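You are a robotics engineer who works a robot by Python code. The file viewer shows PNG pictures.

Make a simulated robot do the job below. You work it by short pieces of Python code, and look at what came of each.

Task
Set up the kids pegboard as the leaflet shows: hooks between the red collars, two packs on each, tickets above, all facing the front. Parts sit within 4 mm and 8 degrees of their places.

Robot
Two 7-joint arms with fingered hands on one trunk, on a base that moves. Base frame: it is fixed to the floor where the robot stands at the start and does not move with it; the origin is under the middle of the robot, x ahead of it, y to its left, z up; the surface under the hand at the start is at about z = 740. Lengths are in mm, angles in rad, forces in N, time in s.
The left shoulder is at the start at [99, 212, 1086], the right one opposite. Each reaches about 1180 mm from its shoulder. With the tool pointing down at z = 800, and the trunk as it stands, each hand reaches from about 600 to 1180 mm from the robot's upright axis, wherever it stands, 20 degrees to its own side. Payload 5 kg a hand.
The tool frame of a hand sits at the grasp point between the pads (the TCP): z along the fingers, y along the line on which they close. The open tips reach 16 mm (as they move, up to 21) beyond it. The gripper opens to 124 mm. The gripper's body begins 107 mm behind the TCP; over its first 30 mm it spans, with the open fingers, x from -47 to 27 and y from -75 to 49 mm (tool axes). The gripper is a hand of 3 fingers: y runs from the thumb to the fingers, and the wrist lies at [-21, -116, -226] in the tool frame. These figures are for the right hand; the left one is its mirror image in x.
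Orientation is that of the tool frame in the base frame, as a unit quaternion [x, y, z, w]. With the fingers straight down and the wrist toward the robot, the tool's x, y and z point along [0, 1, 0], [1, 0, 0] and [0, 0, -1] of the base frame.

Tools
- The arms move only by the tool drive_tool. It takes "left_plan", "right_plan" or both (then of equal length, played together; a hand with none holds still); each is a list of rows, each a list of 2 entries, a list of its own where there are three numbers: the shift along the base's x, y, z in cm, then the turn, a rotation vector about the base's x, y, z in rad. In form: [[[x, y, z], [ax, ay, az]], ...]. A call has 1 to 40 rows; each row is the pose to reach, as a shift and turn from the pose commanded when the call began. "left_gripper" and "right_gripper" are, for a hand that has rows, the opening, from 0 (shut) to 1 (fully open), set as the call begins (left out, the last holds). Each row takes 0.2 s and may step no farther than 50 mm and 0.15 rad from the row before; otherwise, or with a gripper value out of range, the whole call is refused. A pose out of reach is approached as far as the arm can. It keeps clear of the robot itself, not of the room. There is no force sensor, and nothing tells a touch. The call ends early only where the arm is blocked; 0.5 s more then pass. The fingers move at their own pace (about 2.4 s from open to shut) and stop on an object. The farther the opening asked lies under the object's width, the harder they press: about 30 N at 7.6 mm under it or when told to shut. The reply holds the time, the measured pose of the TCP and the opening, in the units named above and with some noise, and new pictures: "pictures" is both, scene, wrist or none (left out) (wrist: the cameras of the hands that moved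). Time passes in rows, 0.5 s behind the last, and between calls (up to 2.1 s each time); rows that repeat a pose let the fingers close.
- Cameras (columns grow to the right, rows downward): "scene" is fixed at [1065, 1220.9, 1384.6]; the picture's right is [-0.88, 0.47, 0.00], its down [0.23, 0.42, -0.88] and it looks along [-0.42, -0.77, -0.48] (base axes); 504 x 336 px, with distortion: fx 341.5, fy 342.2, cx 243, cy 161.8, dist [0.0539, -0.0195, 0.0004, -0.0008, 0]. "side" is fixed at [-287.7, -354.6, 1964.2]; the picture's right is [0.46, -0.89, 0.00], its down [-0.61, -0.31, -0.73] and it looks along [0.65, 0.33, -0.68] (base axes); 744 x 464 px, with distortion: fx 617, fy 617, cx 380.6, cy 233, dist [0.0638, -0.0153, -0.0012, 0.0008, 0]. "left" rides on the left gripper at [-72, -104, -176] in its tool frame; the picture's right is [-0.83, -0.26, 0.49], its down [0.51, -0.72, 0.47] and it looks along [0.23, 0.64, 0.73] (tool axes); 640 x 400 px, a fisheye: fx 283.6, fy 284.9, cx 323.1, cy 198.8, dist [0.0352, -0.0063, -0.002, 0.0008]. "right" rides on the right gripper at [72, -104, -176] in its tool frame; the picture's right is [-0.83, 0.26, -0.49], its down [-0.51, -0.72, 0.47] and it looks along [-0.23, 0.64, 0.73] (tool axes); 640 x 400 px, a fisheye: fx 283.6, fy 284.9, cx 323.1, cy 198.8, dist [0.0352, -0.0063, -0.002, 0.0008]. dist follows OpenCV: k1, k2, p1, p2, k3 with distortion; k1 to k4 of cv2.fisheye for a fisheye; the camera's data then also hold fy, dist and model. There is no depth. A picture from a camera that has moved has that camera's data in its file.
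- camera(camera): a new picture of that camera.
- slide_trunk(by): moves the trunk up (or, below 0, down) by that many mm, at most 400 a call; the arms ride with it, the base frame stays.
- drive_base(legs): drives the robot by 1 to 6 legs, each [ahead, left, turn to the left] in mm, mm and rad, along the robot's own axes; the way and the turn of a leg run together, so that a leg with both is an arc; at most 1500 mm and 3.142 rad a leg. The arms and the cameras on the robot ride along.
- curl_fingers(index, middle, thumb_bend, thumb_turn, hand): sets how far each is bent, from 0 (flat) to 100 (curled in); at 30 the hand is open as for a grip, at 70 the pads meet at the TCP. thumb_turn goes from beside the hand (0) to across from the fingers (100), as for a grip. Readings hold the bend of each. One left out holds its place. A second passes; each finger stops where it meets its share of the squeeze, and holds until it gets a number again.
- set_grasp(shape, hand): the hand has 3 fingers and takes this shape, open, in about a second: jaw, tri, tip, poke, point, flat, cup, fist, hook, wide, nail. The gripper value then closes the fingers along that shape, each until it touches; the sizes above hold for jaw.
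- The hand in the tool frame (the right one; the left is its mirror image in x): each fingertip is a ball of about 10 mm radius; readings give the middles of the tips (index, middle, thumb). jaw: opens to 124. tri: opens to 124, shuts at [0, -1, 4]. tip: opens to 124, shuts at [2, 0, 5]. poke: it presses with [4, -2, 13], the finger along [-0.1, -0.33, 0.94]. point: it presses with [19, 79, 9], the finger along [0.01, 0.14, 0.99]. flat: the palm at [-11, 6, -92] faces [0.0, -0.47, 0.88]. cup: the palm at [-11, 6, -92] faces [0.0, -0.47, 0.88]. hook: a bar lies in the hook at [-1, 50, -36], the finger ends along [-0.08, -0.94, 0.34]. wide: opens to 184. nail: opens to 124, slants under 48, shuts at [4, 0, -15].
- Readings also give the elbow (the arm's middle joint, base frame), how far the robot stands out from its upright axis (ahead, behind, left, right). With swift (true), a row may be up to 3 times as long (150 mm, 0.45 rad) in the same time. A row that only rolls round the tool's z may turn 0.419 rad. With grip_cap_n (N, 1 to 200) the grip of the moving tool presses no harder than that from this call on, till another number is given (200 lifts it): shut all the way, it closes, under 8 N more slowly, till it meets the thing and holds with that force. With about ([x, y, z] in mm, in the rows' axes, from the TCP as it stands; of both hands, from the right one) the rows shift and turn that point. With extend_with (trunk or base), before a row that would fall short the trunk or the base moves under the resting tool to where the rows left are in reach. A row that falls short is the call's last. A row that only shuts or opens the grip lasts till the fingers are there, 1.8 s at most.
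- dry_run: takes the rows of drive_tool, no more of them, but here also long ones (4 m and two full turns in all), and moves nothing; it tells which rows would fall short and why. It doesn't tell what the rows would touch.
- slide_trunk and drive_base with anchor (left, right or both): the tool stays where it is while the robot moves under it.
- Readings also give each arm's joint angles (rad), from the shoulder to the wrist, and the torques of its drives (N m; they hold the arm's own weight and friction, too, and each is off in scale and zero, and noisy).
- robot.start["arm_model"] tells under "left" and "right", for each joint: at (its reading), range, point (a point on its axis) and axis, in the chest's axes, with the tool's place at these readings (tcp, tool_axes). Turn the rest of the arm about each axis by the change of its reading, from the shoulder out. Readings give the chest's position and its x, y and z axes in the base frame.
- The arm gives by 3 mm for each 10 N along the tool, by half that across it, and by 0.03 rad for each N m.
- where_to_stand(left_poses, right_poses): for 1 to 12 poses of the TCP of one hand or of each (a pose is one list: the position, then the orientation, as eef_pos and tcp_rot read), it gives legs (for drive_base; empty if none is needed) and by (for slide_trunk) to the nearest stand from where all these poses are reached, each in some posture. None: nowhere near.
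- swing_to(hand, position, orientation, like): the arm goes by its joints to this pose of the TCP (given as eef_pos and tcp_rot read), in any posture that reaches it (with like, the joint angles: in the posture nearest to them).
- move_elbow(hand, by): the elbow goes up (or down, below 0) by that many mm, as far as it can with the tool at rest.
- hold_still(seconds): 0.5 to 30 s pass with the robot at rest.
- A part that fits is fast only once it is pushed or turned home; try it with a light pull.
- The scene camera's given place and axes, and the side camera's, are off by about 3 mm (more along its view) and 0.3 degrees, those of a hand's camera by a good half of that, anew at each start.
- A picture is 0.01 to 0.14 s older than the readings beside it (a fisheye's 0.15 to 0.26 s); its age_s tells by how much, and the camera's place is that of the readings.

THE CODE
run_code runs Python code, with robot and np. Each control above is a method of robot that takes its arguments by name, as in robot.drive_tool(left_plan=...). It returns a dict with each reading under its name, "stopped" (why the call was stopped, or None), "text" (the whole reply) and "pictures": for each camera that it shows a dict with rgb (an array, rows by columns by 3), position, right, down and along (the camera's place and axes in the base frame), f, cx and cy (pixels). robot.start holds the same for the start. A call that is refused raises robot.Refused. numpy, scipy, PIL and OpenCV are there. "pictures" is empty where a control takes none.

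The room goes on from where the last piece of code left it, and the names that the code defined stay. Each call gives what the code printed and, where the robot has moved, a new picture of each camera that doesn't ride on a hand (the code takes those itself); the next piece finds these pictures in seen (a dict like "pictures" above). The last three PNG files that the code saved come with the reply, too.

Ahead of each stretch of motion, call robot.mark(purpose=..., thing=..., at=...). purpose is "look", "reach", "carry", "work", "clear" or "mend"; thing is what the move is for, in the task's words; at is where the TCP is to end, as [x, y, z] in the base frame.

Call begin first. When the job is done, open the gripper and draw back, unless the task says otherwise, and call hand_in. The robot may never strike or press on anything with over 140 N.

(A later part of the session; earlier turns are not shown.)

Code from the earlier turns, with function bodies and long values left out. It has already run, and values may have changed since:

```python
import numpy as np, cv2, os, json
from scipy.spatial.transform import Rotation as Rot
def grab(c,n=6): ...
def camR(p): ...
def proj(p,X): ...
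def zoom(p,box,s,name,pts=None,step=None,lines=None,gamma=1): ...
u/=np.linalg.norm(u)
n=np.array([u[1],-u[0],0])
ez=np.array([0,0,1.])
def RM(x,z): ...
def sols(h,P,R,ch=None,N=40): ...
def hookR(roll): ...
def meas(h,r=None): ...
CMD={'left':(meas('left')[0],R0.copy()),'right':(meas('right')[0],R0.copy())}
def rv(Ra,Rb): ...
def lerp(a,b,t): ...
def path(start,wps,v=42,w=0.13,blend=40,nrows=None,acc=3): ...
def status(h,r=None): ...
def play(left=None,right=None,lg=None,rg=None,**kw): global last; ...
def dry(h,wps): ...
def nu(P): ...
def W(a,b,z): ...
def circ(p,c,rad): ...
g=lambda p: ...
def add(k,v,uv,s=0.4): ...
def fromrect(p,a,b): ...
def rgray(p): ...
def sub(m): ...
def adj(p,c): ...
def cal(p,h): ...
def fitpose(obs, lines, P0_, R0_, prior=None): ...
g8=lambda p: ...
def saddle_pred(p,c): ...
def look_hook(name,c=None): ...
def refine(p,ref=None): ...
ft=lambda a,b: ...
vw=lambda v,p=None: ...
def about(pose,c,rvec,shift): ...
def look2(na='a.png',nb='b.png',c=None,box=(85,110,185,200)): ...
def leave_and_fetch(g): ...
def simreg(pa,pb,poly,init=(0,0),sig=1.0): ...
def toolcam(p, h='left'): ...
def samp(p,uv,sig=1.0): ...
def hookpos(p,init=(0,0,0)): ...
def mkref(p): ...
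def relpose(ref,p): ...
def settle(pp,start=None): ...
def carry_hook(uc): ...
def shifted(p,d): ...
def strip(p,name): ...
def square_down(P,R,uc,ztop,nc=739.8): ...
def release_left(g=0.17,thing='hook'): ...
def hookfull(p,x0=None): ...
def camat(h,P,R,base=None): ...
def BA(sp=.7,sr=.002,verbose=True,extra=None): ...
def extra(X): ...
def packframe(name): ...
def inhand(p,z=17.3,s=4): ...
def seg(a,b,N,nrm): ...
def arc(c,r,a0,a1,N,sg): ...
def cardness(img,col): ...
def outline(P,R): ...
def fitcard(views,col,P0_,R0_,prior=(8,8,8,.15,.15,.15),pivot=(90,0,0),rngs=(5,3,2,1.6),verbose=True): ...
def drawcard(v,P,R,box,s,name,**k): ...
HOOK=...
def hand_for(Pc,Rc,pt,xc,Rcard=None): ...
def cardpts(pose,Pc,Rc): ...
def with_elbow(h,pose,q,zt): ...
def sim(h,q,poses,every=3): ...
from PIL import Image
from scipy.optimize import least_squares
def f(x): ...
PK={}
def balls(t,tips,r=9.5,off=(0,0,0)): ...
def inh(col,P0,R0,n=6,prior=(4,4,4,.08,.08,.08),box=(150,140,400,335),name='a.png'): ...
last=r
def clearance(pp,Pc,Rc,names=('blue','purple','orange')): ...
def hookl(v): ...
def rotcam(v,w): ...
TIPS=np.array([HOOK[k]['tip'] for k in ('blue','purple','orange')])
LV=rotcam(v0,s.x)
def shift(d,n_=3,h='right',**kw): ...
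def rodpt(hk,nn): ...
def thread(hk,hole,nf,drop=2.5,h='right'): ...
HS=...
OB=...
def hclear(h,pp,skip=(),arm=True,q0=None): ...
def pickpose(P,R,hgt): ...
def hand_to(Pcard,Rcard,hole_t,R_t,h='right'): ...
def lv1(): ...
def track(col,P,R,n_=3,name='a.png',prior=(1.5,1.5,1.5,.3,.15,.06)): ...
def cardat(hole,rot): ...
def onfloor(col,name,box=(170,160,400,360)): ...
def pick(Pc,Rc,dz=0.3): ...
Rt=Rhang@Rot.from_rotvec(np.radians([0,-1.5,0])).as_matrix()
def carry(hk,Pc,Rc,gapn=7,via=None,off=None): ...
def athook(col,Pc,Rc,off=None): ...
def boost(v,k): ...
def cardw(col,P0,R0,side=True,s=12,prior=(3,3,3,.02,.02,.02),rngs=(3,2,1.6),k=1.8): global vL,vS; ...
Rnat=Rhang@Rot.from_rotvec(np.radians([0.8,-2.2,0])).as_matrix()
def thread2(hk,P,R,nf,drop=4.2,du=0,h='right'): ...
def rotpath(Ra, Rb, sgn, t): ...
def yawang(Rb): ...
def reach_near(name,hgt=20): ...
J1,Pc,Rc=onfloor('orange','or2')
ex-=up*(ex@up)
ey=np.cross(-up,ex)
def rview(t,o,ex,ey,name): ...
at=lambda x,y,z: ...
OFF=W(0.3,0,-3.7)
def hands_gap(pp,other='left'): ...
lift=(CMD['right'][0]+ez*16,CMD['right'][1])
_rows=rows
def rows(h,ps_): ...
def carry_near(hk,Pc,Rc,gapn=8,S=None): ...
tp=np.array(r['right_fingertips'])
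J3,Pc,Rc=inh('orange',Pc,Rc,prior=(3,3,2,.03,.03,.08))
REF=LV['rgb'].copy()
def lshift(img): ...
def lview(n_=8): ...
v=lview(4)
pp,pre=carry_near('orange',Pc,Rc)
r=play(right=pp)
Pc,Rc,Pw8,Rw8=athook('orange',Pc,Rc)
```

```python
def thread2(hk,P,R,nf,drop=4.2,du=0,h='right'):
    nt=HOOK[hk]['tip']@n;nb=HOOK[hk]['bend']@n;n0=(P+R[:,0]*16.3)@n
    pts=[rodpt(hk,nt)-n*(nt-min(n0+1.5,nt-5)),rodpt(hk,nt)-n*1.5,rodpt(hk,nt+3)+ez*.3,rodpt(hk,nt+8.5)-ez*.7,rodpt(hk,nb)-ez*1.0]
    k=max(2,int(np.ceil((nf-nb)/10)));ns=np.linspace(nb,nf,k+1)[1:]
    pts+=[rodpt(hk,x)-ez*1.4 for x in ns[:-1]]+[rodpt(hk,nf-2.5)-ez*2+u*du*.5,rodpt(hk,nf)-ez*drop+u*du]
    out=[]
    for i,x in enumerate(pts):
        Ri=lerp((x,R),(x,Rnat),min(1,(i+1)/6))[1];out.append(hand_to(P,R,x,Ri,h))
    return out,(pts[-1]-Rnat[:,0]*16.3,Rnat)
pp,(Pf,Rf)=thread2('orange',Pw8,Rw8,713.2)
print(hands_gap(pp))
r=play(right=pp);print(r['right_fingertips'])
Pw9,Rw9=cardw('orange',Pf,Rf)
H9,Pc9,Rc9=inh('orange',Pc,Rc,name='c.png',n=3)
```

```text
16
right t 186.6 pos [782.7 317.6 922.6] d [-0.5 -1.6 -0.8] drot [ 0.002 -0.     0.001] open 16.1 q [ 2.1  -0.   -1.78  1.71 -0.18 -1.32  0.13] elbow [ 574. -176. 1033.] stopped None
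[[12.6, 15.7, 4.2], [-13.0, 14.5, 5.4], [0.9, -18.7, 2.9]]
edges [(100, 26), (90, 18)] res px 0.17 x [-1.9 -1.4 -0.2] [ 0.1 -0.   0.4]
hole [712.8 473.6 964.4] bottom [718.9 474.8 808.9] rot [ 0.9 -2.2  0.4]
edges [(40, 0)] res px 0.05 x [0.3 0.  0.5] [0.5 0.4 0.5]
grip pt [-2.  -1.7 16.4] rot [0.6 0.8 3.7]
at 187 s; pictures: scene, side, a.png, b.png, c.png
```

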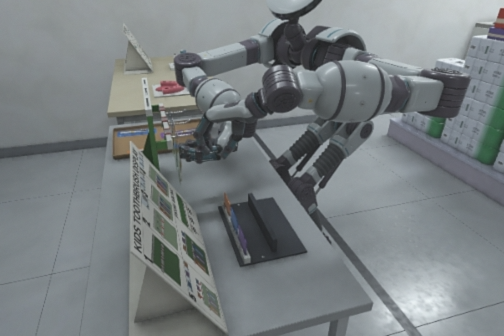

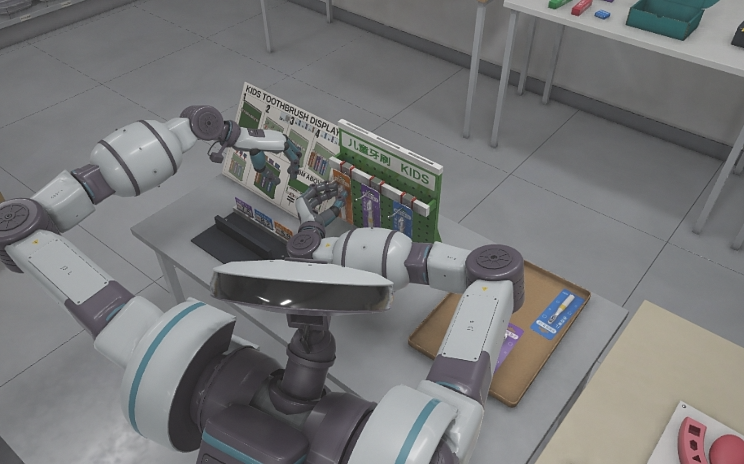

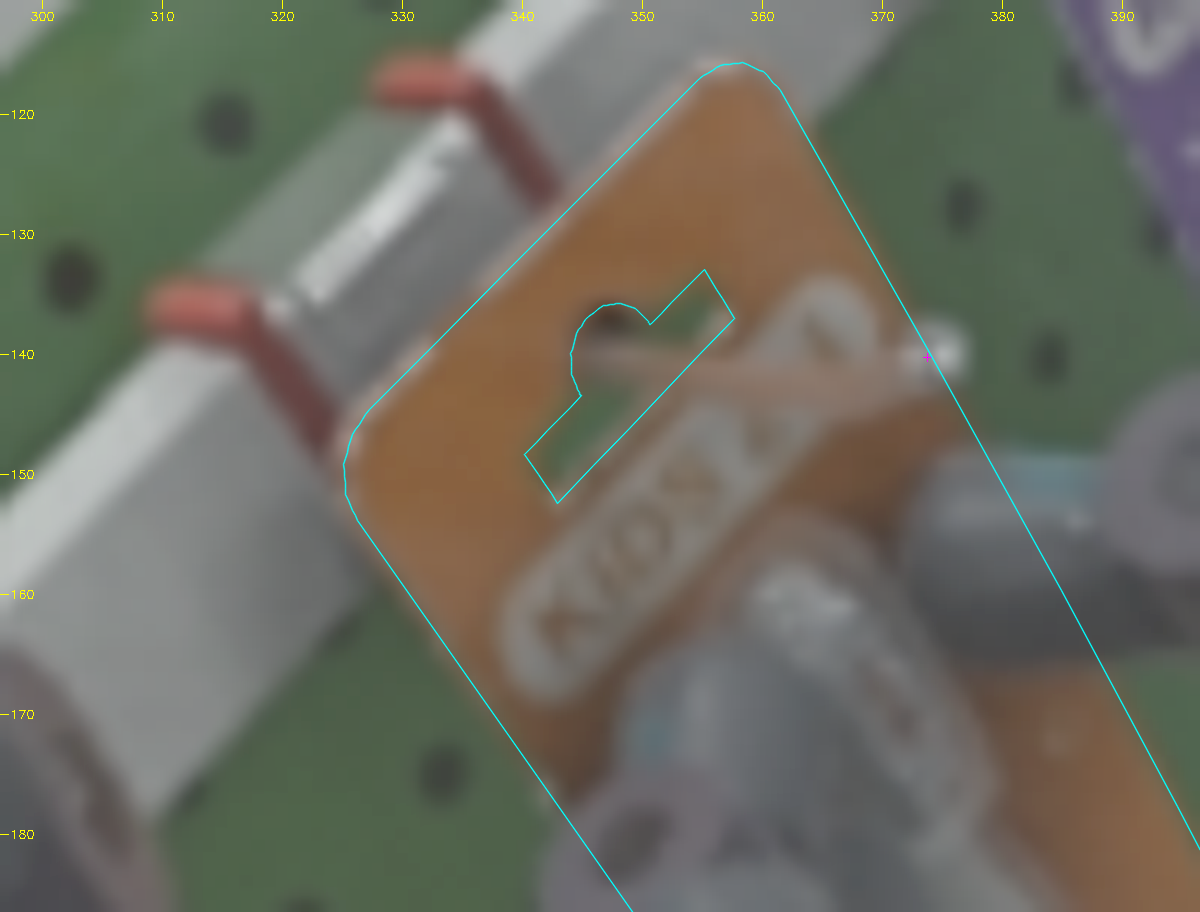

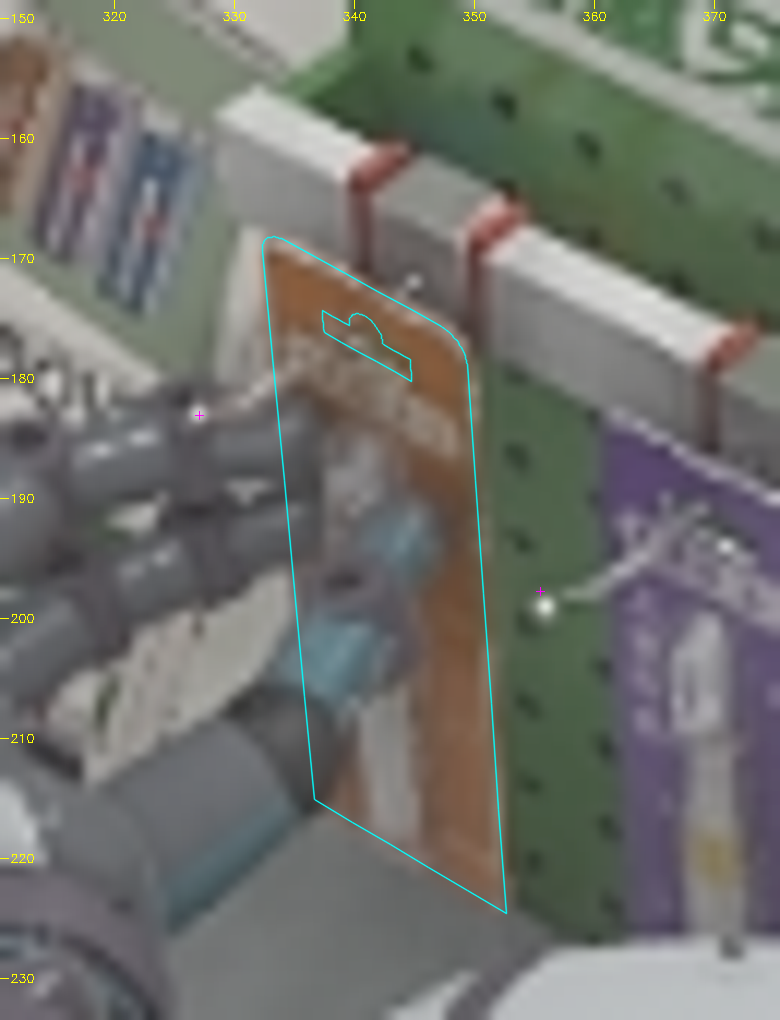

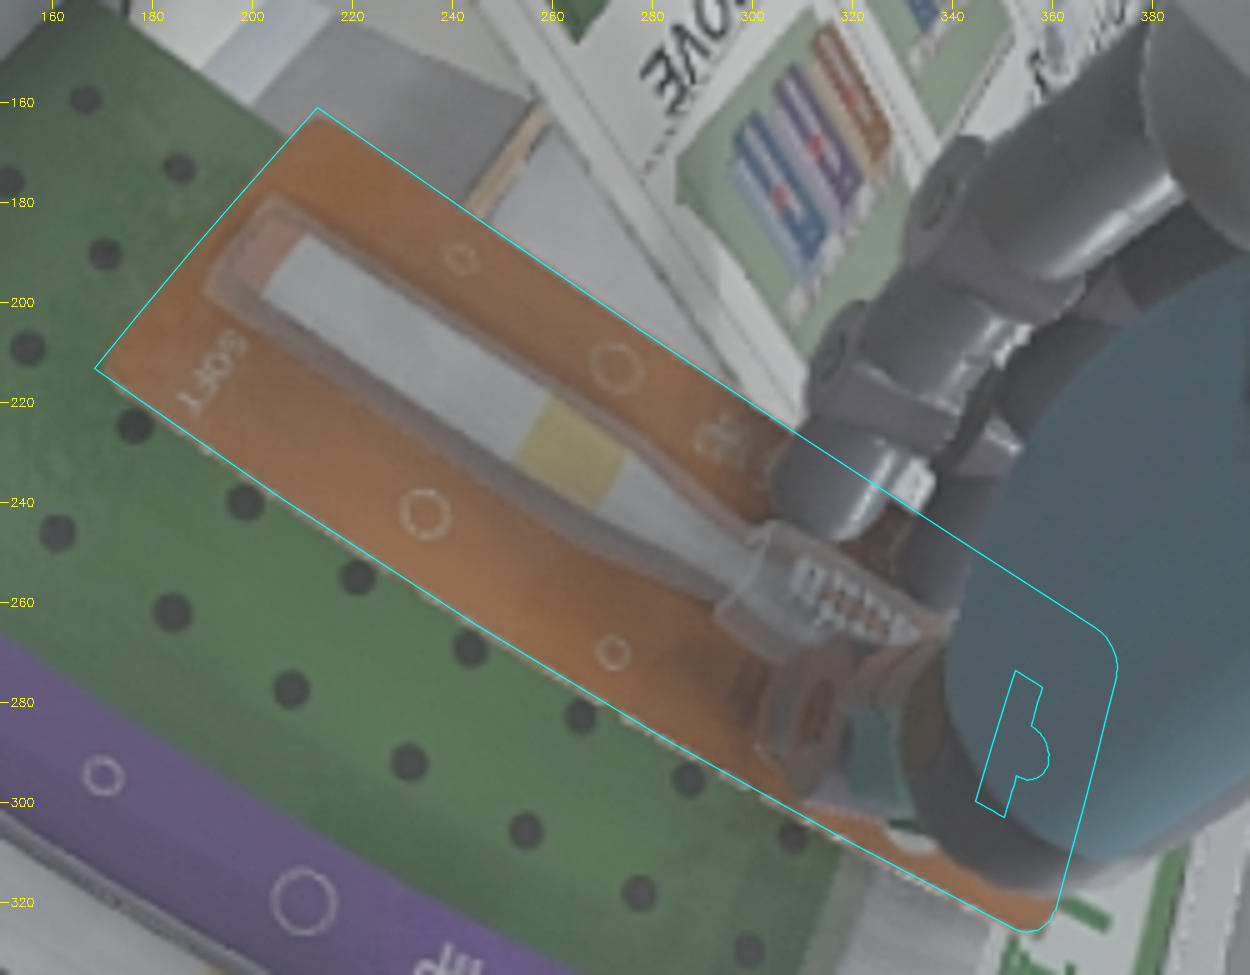

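```python
def letgo(col,d,P,R):
    S=CMD['right'];T=(S[0]+d,S[1])
    play(right=[lerp(S,T,.7),T])
    robot.mark(purpose='clear',thing=col+' pack',at=[float(v) for v in (T[0]-n*70).round()])
    play(right=[T],rg=0.25,grip_cap_n=8)
    return cardw(col,P+d,R,prior=(3,3,3,.1,.06,.06),rngs=(4,3,2,1.6))
Po1,Ro1=letgo('orange',W(.4,1.9,-2.2),Pw9,Rw9)
```

```text
right t 187.5 pos [783.2 320.7 922.3] d [-0.8 -0.2  1.1] drot [ 0.002 -0.     0.001] open 16.1 q [ 2.1  -0.01 -1.78  1.71 -0.19 -1.32  0.14] elbow [ 572. -175. 1032.] stopped None
right t 188.9 pos [783.7 320.5 920.6] d [-0.3 -0.4 -0.6] drot [ 0.002 -0.     0.001] open 31.6 q [ 2.1  -0.01 -1.78  1.71 -0.19 -1.32  0.14] elbow [ 572. -175. 1032.] stopped None
edges [(102, 29), (99, 21)] res px 0.16 x [-0.4 -0.9 -0.2] [-0.6  0.3  0.1]
hole [713.3 474.5 962.7] bottom [718.5 476.  807.1] rot [ 0.4 -1.9  0.6]
at 189 s; pictures: scene, side, a.png, b.png
```

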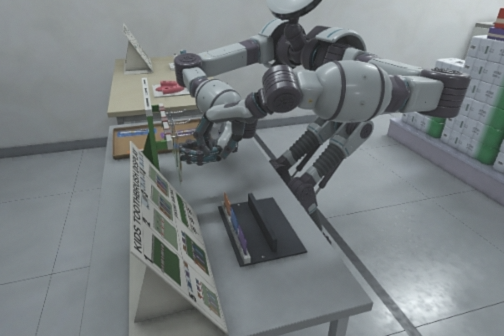

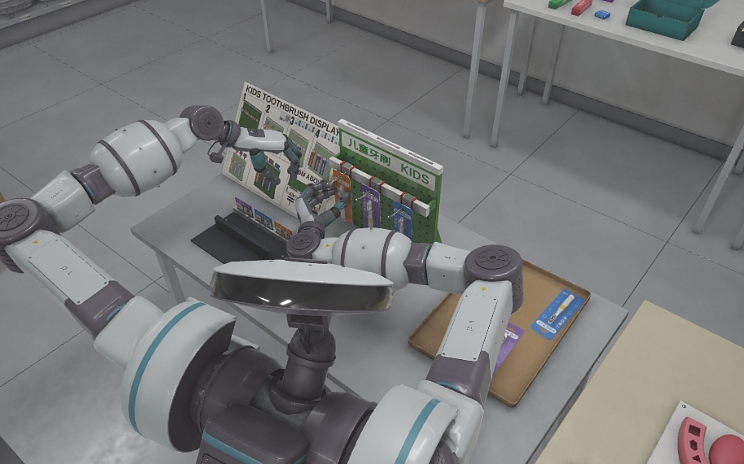

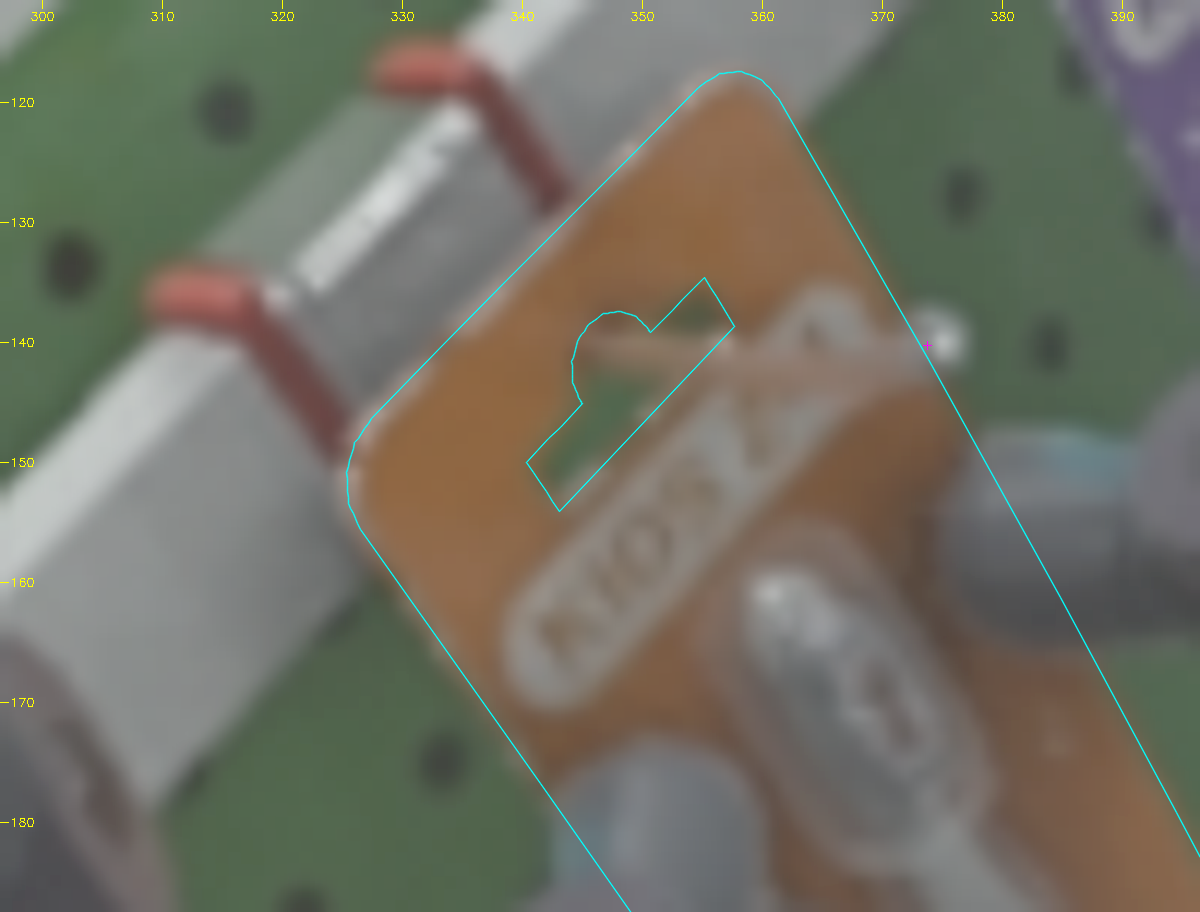

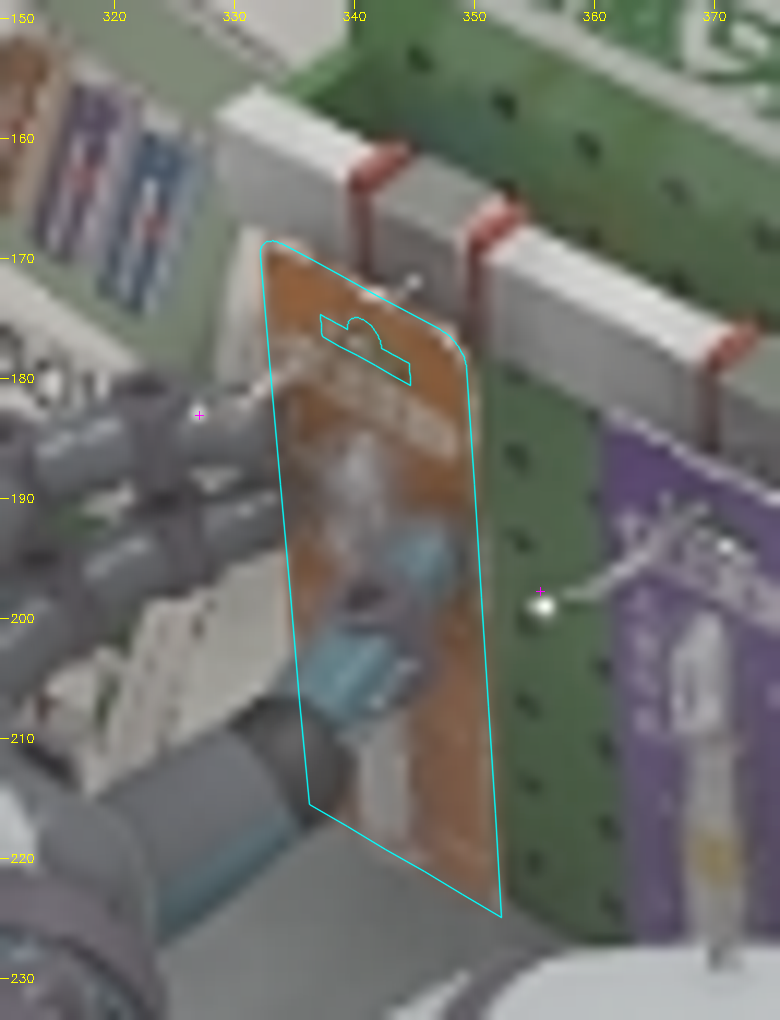

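```python
OB['packs orange']=((698,722),(444,506),(805,980))
P,R=fitcard([boost(vS,1.3)],'blue',*PK['blue2'],prior=(6,6,.3,.003,.003,.1),rngs=(5,3,2,1.6));print(nu(P),nu(P+R[:,0]*172),nu(PK['blue2'][0]))
P,R=fitcard([cal(J1,'right')],'blue',PK['blue2'][0]+ez,PK['blue2'][1],prior=(6,6,.3,.003,.003,.1),rngs=(6,4,3,2,1.6));print(nu(P),nu(P+R[:,0]*172))
P,R=fitcard([cal(J3,'right')],'purple',PK['pur2'][0]+ez,PK['pur2'][1],prior=(6,6,.3,.003,.003,.1),rngs=(6,4,3,2,1.6));print(nu(P),nu(P+R[:,0]*172),nu(PK['pur2'][0]))
pp=reach_near('blue2');print(len(pp));print(hclear('right',pp),hands_gap(pp));q=sim('right',np.array(last['right_joint angles']),pp,4)
print(robot.dry_run(right_plan=rows('right',pp[:40]))['text'])
```

```text
edges [(153, 25)] res px 0.09 x [-1.7  1.5 -0. ] [ 0.1  0.2 -0.2]
[ 761.3 -120.5  743. ] [ 933.1 -127.5  743.6] [ 763.1 -118.9  743.3]
edges [(90, 7)] res px 0.05 x [-1.1 -0.1  0.9] [ 0.1 -0.  -0. ]
[ 762.  -118.7  743.5] [ 933.9 -126.2  743.4]
edges [(124, 31)] res px 0.13 x [ 5.4  1.3 -0.4] [-0.   0.6  2.3]
[742.4 -55.3 743.8] [570.5 -63.1 745.5] [747.7 -52.6 743.3]
35
({'rail': (31, 0, 'hand'), 'table': (25, 34, 'hand'), 'hook orange': (27, 1, 'hand'), 'packs purple': (27, 0, 'hand'), 'tray': (2, 34, 'hand'), 'packs orange': (-10, 0, 'hand')}, array([ 2.19266835,  0.70101128, -1.7240879 ,  1.60468462,  1.28848162,
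       -2.00712995,  2.69266916])) 20
   [690.9 478.8 921.2] elbow [ 573. -170. 1028.] [ 2.1  -0.01 -1.78  1.72 -0.19 -1.34  0.13] 0.0
   [608.9 399.1 911.8] elbow [ 573. -215. 1009.] [ 2.05  0.08 -1.68  2.02  0.   -1.55  0.14] 0.0
   [594.7 217.8 896.8] elbow [ 535. -385.  985.] [ 1.97  0.44 -1.43  2.35  0.42 -1.59  0.25] 0.0
   [621.7  69.1 876. ] elbow [ 448. -518.  965.] [ 1.84  0.76 -1.22  2.44  0.63 -1.59  0.54] 0.0
   [657.5 -56.2 855.4] elbow [ 345. -609.  977.] [ 1.72  1.04 -1.06  2.39  0.82 -1.52  0.83] 0.0
   [ 702.  -101.3  838.5] elbow [ 349. -603.  964.] [ 1.68  1.02 -1.03  2.28  0.74 -1.73  1.24] 0.0
   [ 747.9 -115.4  823.6] elbow [ 394. -564.  947.] [ 1.71  0.89 -1.07  2.11  0.68 -2.01  1.65] 0.0
   [ 793.8 -125.9  808.9] elbow [ 447. -540. 1048.] [ 2.09  0.83 -1.54  1.86  1.01 -2.01  2.27] 0.0
   [ 818.5 -122.1  783.2] elbow [ 485. -497. 1076.] [ 2.19  0.71 -1.72  1.62  1.27 -2.01  2.66] 0.0
   [ 819.8 -121.3  780.6] elbow [ 487. -493. 1076.] [ 2.19  0.7  -1.72  1.6   1.29 -2.01  2.69] 0.0
every row is in reach
right fingertips at the last pose, as now bent (base frame): [[780.0, -319.0, 775.0], [756.0, -313.0, 775.0], [782.0, -266.0, 777.0]]
at 189 s; pictures: scene, side
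```

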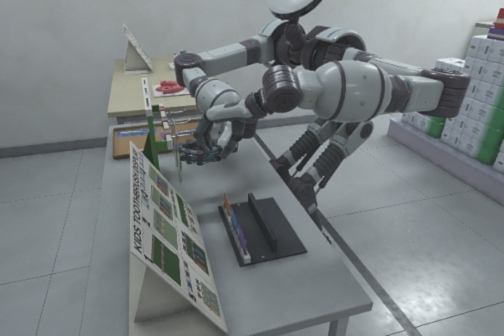

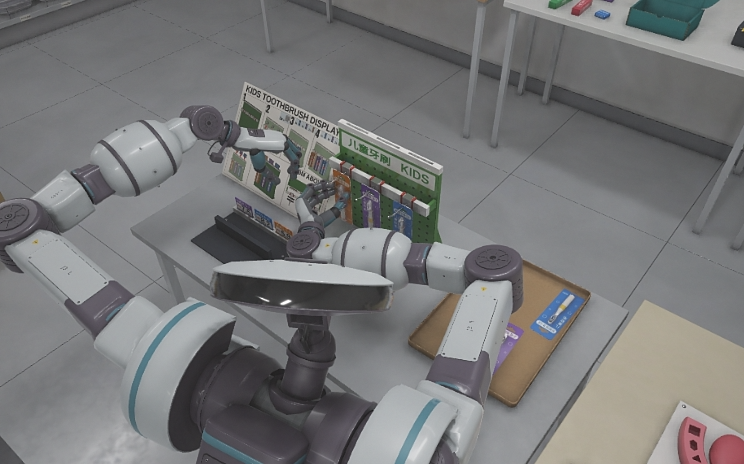

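```python
PK['blue2']=(W(761.7,-119.3,744),RM(W(.999,-.043,0)/np.linalg.norm([.999,.043]),-ez))
pp=reach_near('blue2')
robot.mark(purpose='reach',thing='second blue pack',at=[float(v) for v in pickpose(*PK['blue2'],0)[0].round()])
r=play(right=pp,rg=0.21);print(r['right_fingertips'])
J1,Pc,Rc=onfloor('blue','blue2')
vL=lview(12);vS=cal(grab('side',12),'side')
zoom(vL,(330,20,490,160),8,'a.png',pts=proj(vL,TIPS),gamma=.7)
zoom(vS,(315,155,425,235),11,'b.png',pts=proj(vS,TIPS),gamma=.8)
```

```text
right t 196.4 pos [ 774.  -292.2  781. ] d [-0.5 -1.   0.4] drot [-0.001  0.001  0.002] open 24.1 q [ 2.23  0.7  -1.78  1.61  1.32 -1.98  2.7 ] elbow [ 487. -493. 1089.] stopped None
[[12.3, 23.5, 5.3], [-11.3, 23.2, 5.5], [0.5, -23.8, 4.2]]
edges [(100, 0)] res px 0.06 x [ 1.4 -3.5 -3.7] [0.1 0.3 0.1]
grip pt [-1.6 -4.7 33.3] rot [0.5 0.3 0.2]
at 196 s; pictures: scene, side, c.png, a.png, b.png
```

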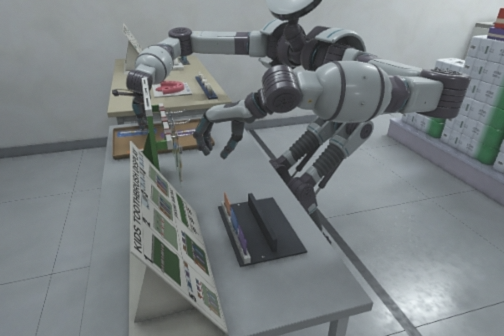

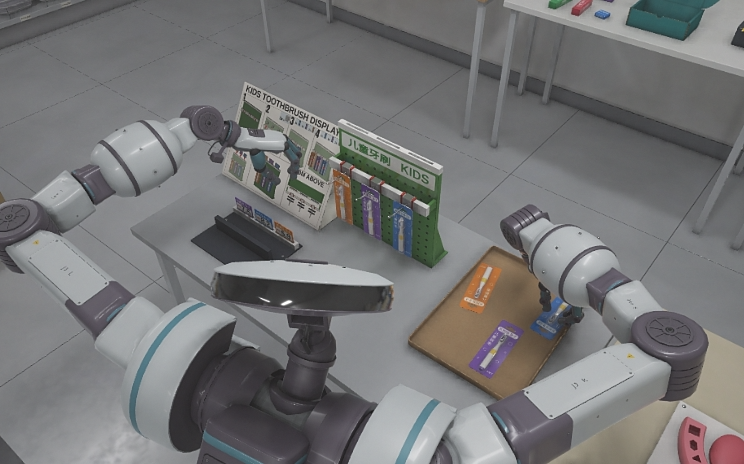

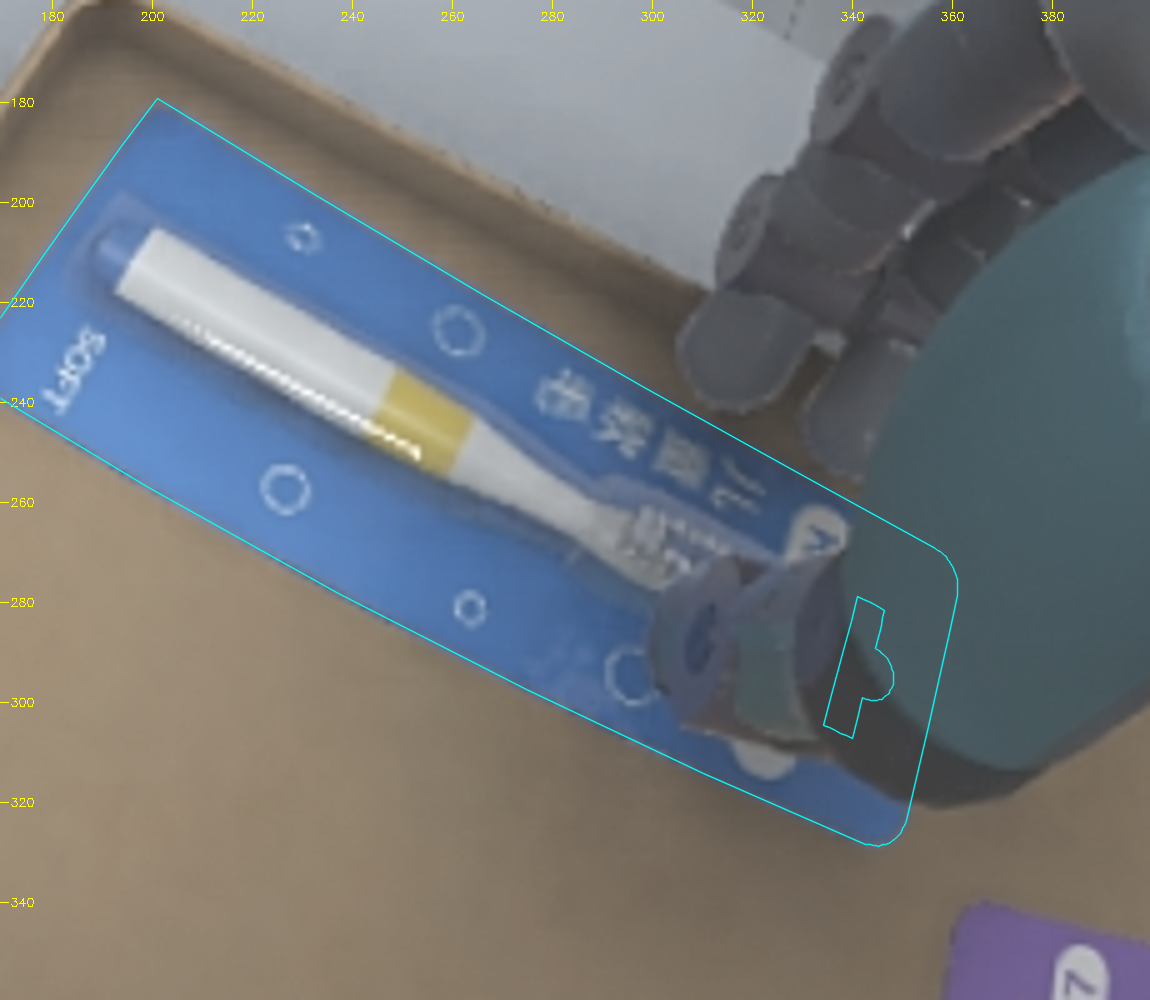

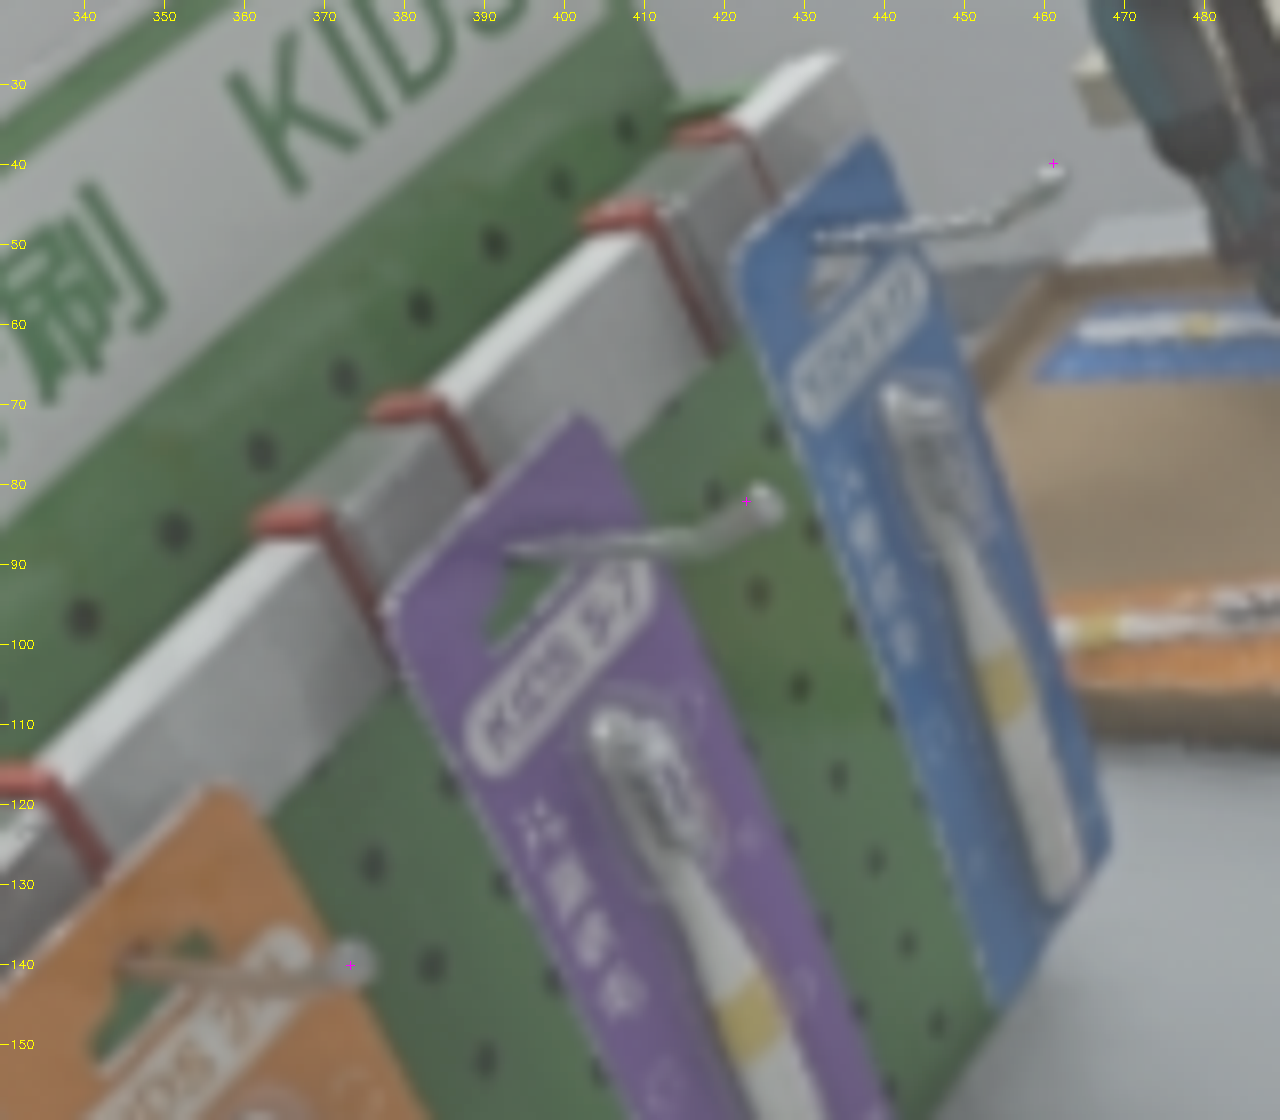

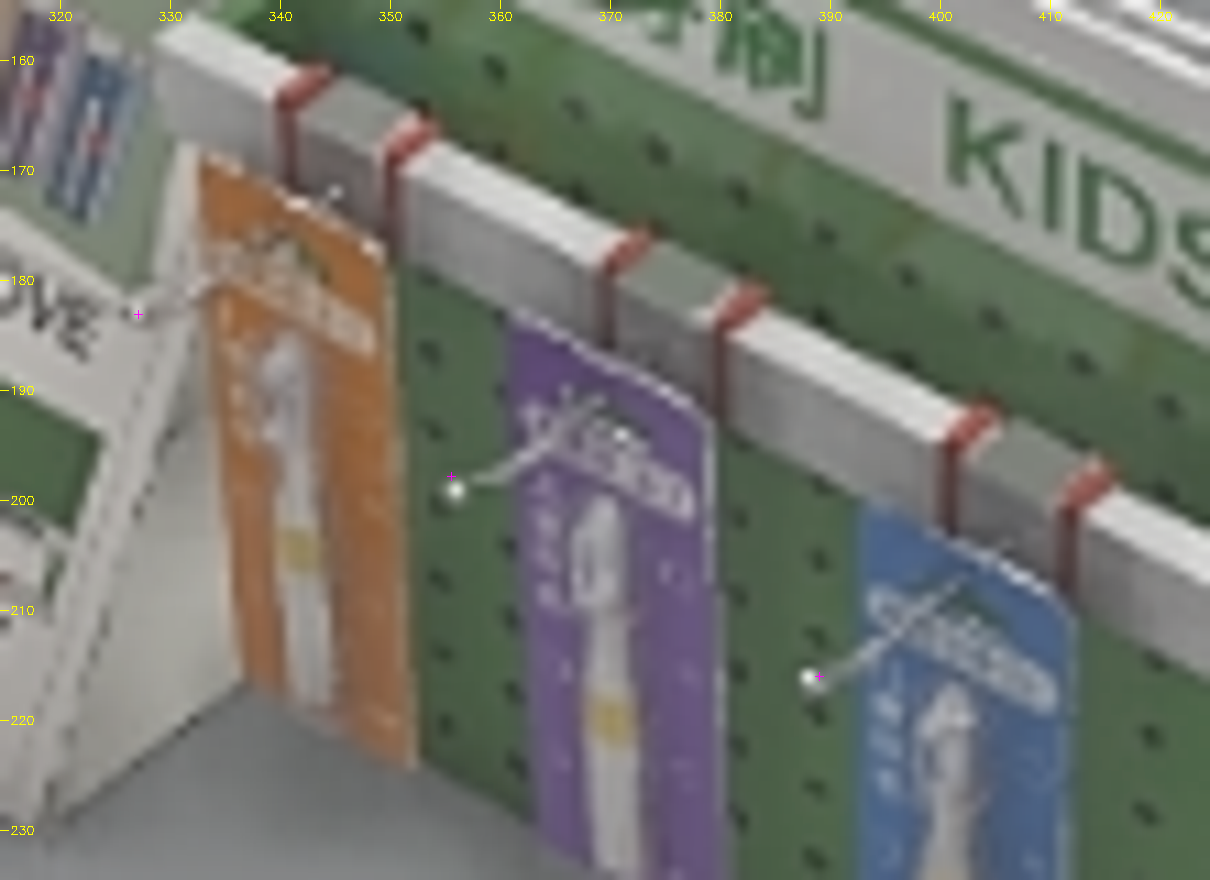

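```python
t=toolcam(J1,'right');Ph,Rh=meas('right')
Image.fromarray(np.vstack([rview(t,np.array([0,0,Ph[2]-744.5]),ex,ey,None),rview(t,np.array([0,0,Ph[2]-761.5]),ex,ey,None)])).save('a.png')
P2,R2=fitcard([t],'blue',np.array([-61,-2.5,Ph[2]-744.5]),np.eye(3),prior=(6,6,.05,.002,.002,.1),pivot=(57.5,0,0),rngs=(5,3,2,1.6));print(P2+R2[:,0]*57.5)
for k,ol,os_ in [('blue',(461.1,41.9),(388.4,216.3)),('purple',(424.9,82.4),(356.0,199.1)),('orange',(373.5,140.0),(327,183))]:
    f=lambda X:np.r_[proj(vL,X[None])[0]-ol,(proj(vS,X[None])[0]-os_)*1.5,(X@n-662.2)/.7]
    s=least_squares(f,HOOK[k]['tip']);print(k,nu(s.x),nu(HOOK[k]['tip']),s.fun.round(2))
```

```text
edges [(99, 0)] res px 0.07 x [ 2.6 -0.8 -0. ] [-1.4  0.   0.4]
[-0.92327142 -3.33392176 36.47912701]
blue [662.2 275.  974. ] [662.2 273.3 976. ] [ 0.06 -0.   -0.02 -0.04  0.03]
purple [662.1 377.4 973.9] [662.6 379.8 976. ] [ 0.03  0.13  0.25 -0.25 -0.11]
orange [662.2 475.9 974. ] [662.6 475.9 973.7] [-0.07 -0.04 -0.05  0.15  0.01]
at 196 s; pictures: a.png
```

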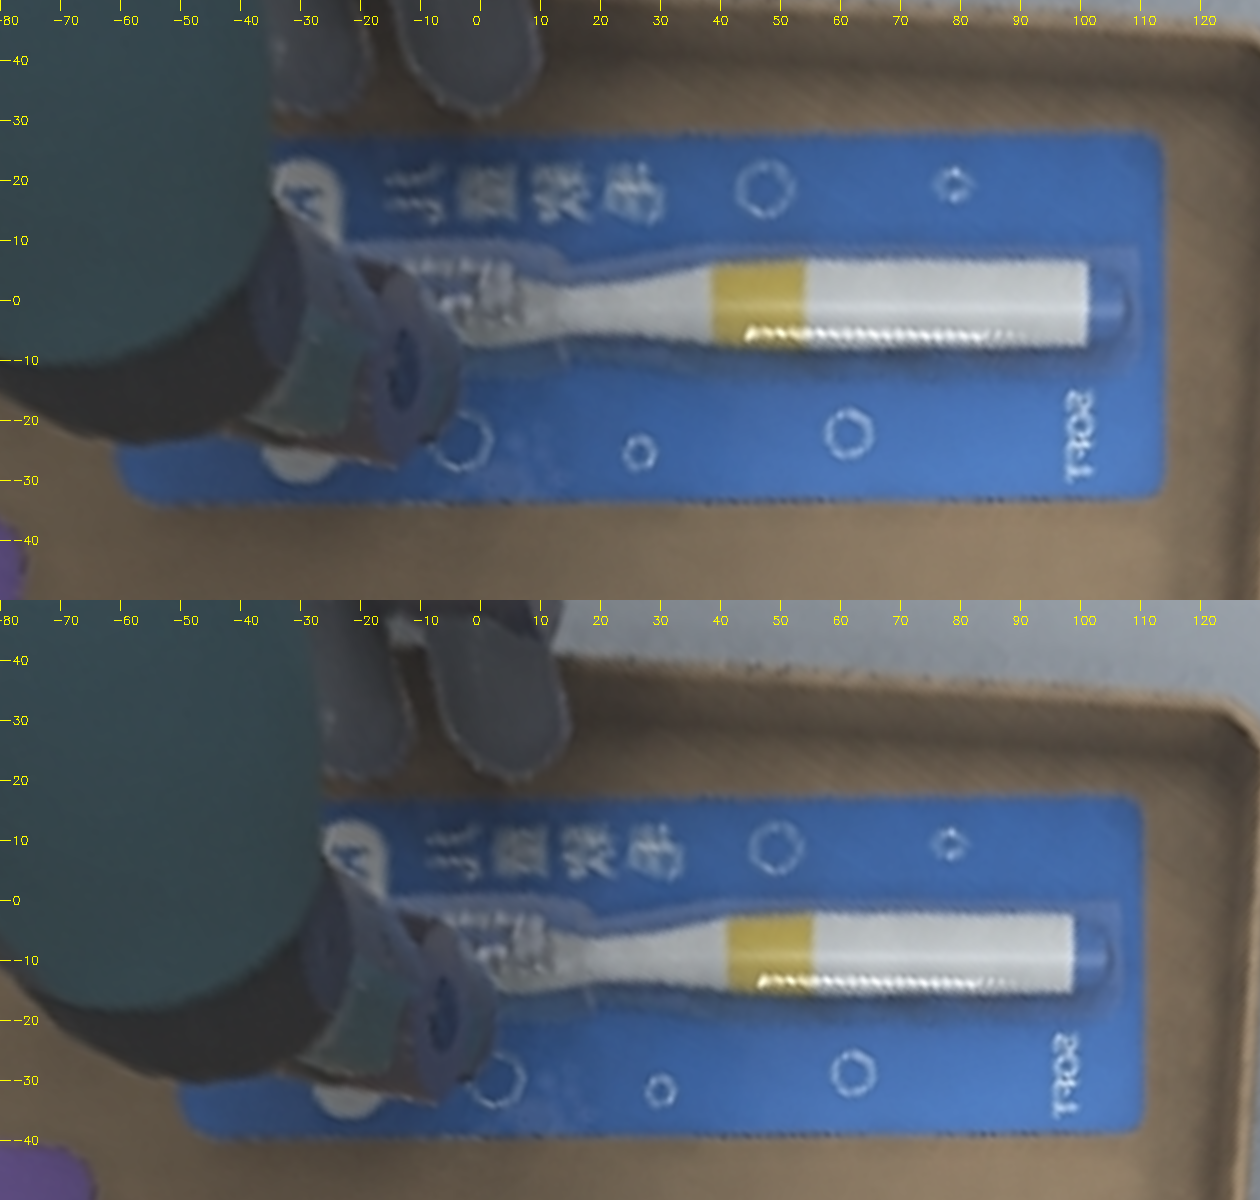

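```python
for k,tp_ in (('blue',(662.2,275.0,974.0)),('purple',(662.1,377.4,973.9)),('orange',(662.2,475.9,974.0))):
    ur={'blue':274.3,'purple':376.7,'orange':475.2}[k]
    HOOK[k]=dict(tip=W(*tp_),bend=W(677,tp_[1]+(ur-tp_[1])*.21,967.4),root=W(731,ur,966.7))
TIPS=np.array([HOOK[k]['tip'] for k in ('blue','purple','orange')])
P0,R0=CMD['right'];T=(P0+R0@np.array([1.6,-5.7,16.7]),R0)
pp=[(P0+R0@np.array([1.0,-4,2.5]),R0),(P0+R0@np.array([1.6,-5.7,9]),R0),(P0+R0@np.array([1.6,-5.7,14.5]),R0),T]
r=play(right=pp,rg=0.17,grip_cap_n=8);print(r['right_fingertips'])
J2,Pc,Rc=inh('blue',np.array([-60.8,1,17.]),np.eye(3),prior=(3,3,3,.01,.01,.05))
g=Pc+Rc[:,0]*57.5
if g[2]<17.8:
    r=play(right=[T],rg=0.0);tp=np.array(r['right_fingertips']);print(tp.tolist(),'gap',(tp[0,1]+tp[1,1])/2-tp[2,1])
    J2,Pc,Rc=inh('blue',Pc,Rc,prior=(3,3,3,.01,.01,.05))
```

```text
right t 197.6 pos [ 776.  -286.6  763.1] d [-1.5 -0.4 -0.8] drot [-0.001  0.002  0.006] open 22.7 q [ 2.3   0.67 -1.92  1.6   1.38 -1.88  2.72] elbow [ 492. -479. 1111.] stopped None
[[11.9, 19.6, 4.8], [-12.5, 19.6, 3.9], [-1.2, -20.8, 3.1]]
edges [(70, 0)] res px 0.07 x [-1.8 -1.8  2.1] [ 0.5 -0.   0.4]
grip pt [-5.1 -0.8 19.1] rot [ 0.5 -0.   0.4]
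at 198 s; pictures: scene, side, a.png
```

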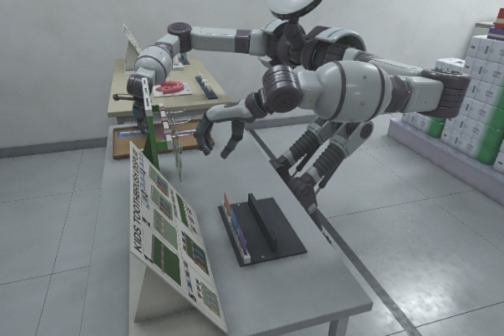

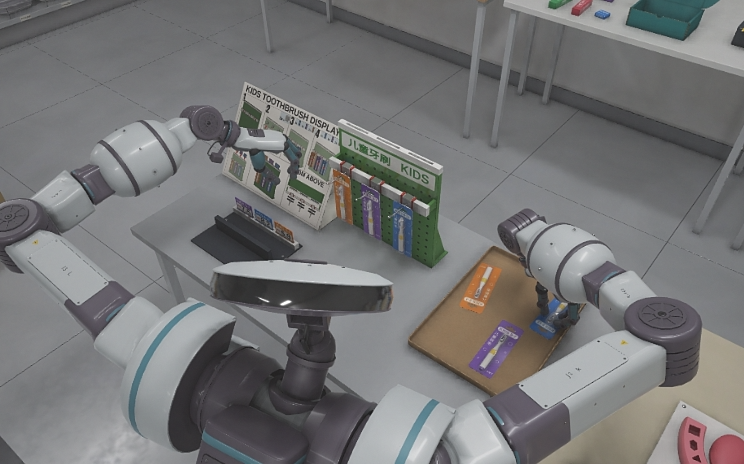

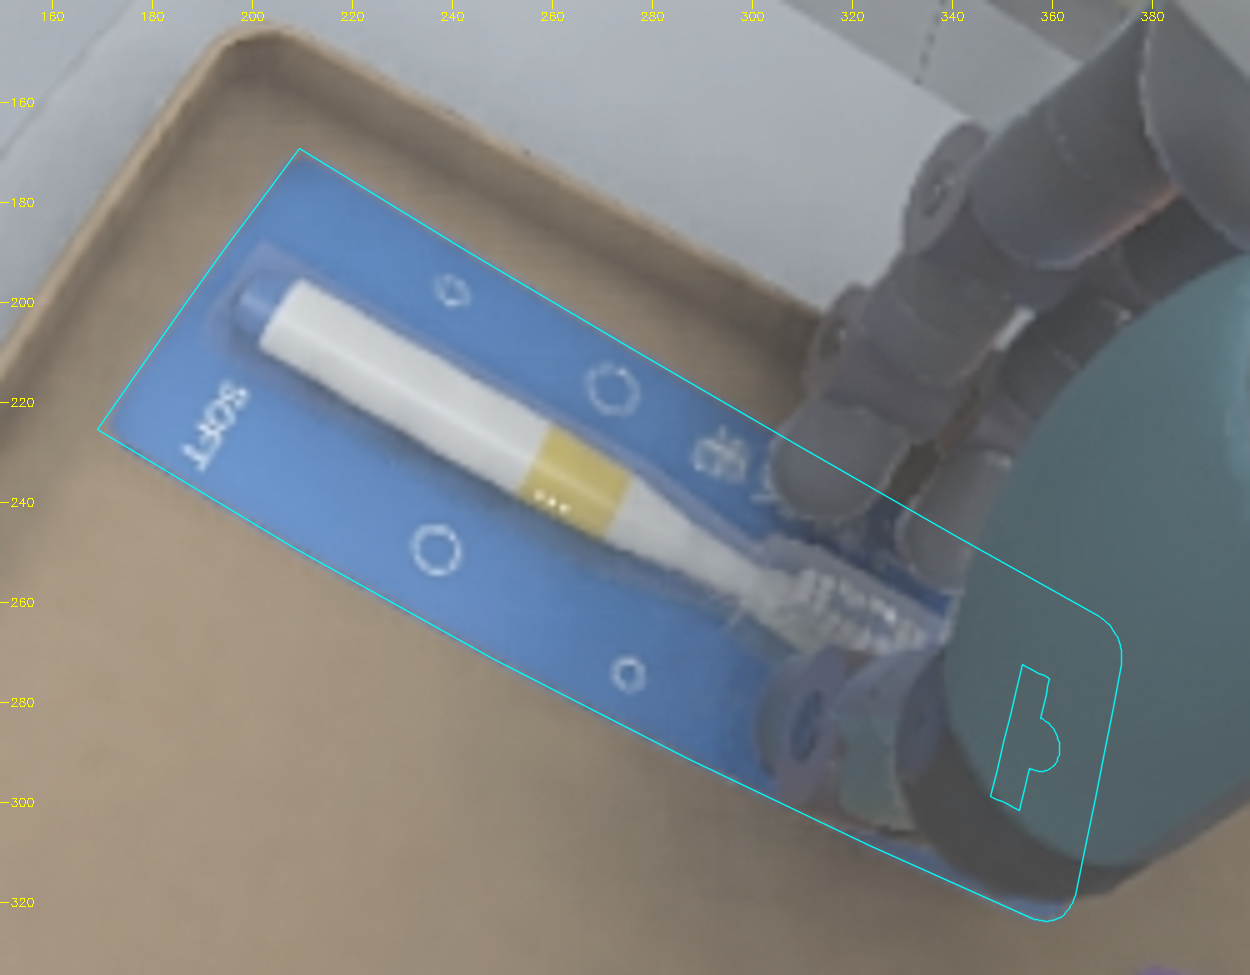

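```python
P0,R0=CMD['right'];T=(P0+R0@np.array([-1.8,-.8,2.0]),R0)
r=play(right=[T]);r=play(right=[T],rg=0.0);tp=np.array(r['right_fingertips']);print(tp.tolist(),'gap',(tp[0,1]+tp[1,1])/2-tp[2,1])
J2,Pc,Rc=inh('blue',Pc+[1.8,.8,-2],Rc,prior=(3,3,3,.01,.01,.05))
OFF=W(1.0,0,-4.2)
pp,pre=carry_near('blue',Pc,Rc);print(len(pp),clearance(pp,Pc,Rc,('purple',)),clearance(pp[:-5],Pc,Rc,('blue',)),[round(cardpts(p_,Pc,Rc)[:,2].min()) for p_ in pp])
print(hclear('right',pp));print([tuple(nu(cardpts(p_,Pc,Rc)[2:].mean(0)).round().astype(int).tolist()) for p_ in pp[::2]])
print(robot.dry_run(right_plan=rows('right',pp))['text'])
```

```text
right t 198.2 pos [ 774.8 -286.7  761.3] d [-1.1 -1.7 -0.6] drot [0.001 0.001 0.002] open 22.6 q [ 2.32  0.66 -1.95  1.6   1.4  -1.86  2.73] elbow [ 499. -479. 1116.] stopped None
right t 199.1 pos [ 775.  -286.7  761.2] d [-0.9 -1.7 -0.7] drot [0.001 0.001 0.002] open 16.8 q [ 2.32  0.66 -1.95  1.6   1.4  -1.86  2.73] elbow [ 499. -479. 1116.] stopped None
[[12.1, 17.4, 5.3], [-11.2, 17.2, 3.7], [0.5, -18.5, 3.3]] gap 35.8
edges [(73, 0)] res px 0.06 x [ 0.4 -1.2 -0. ] [-0.5  0.2  0.1]
grip pt [-2.8 -1.2 17.1] rot [0.1 0.2 0.4]
37 (np.float64(73.2), np.float64(758.0)) (np.float64(43.6), np.float64(758.0)) [758, 780, 786, 788, 790, 792, 794, 796, 799, 801, 803, 805, 806, 808, 809, 810, 810, 810, 809, 807, 804, 803, 801, 800, 800, 799, 799, 799, 800, 802, 804, 808, 814, 820, 822, 822, 823]
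({'table': (20, 0, 'hand'), 'hook blue': (22, 36, 'hand'), 'tray': (-3, 0, 'hand')}, array([ 2.65652688,  0.0570641 , -2.3123436 ,  2.25628292, -0.0354699 ,
       -1.61077923,  0.79846298]))
[(930, -120, 759), (916, -98, 786), (891, -66, 791), (860, -36, 795), (823, -10, 799), (782, 11, 803), (738, 29, 807), (693, 44, 810), (650, 58, 812), (612, 74, 811), (585, 96, 808), (563, 117, 804), (547, 135, 802), (544, 156, 801), (555, 181, 801), (579, 208, 805), (609, 239, 814), (648, 269, 822), (657, 275, 823)]
every row is in reach
right fingertips at the last pose, as now bent (base frame): [[689.0, 150.0, 921.0], [688.0, 151.0, 945.0], [680.0, 117.0, 934.0]]
at 199 s; pictures: scene, side, a.png
```

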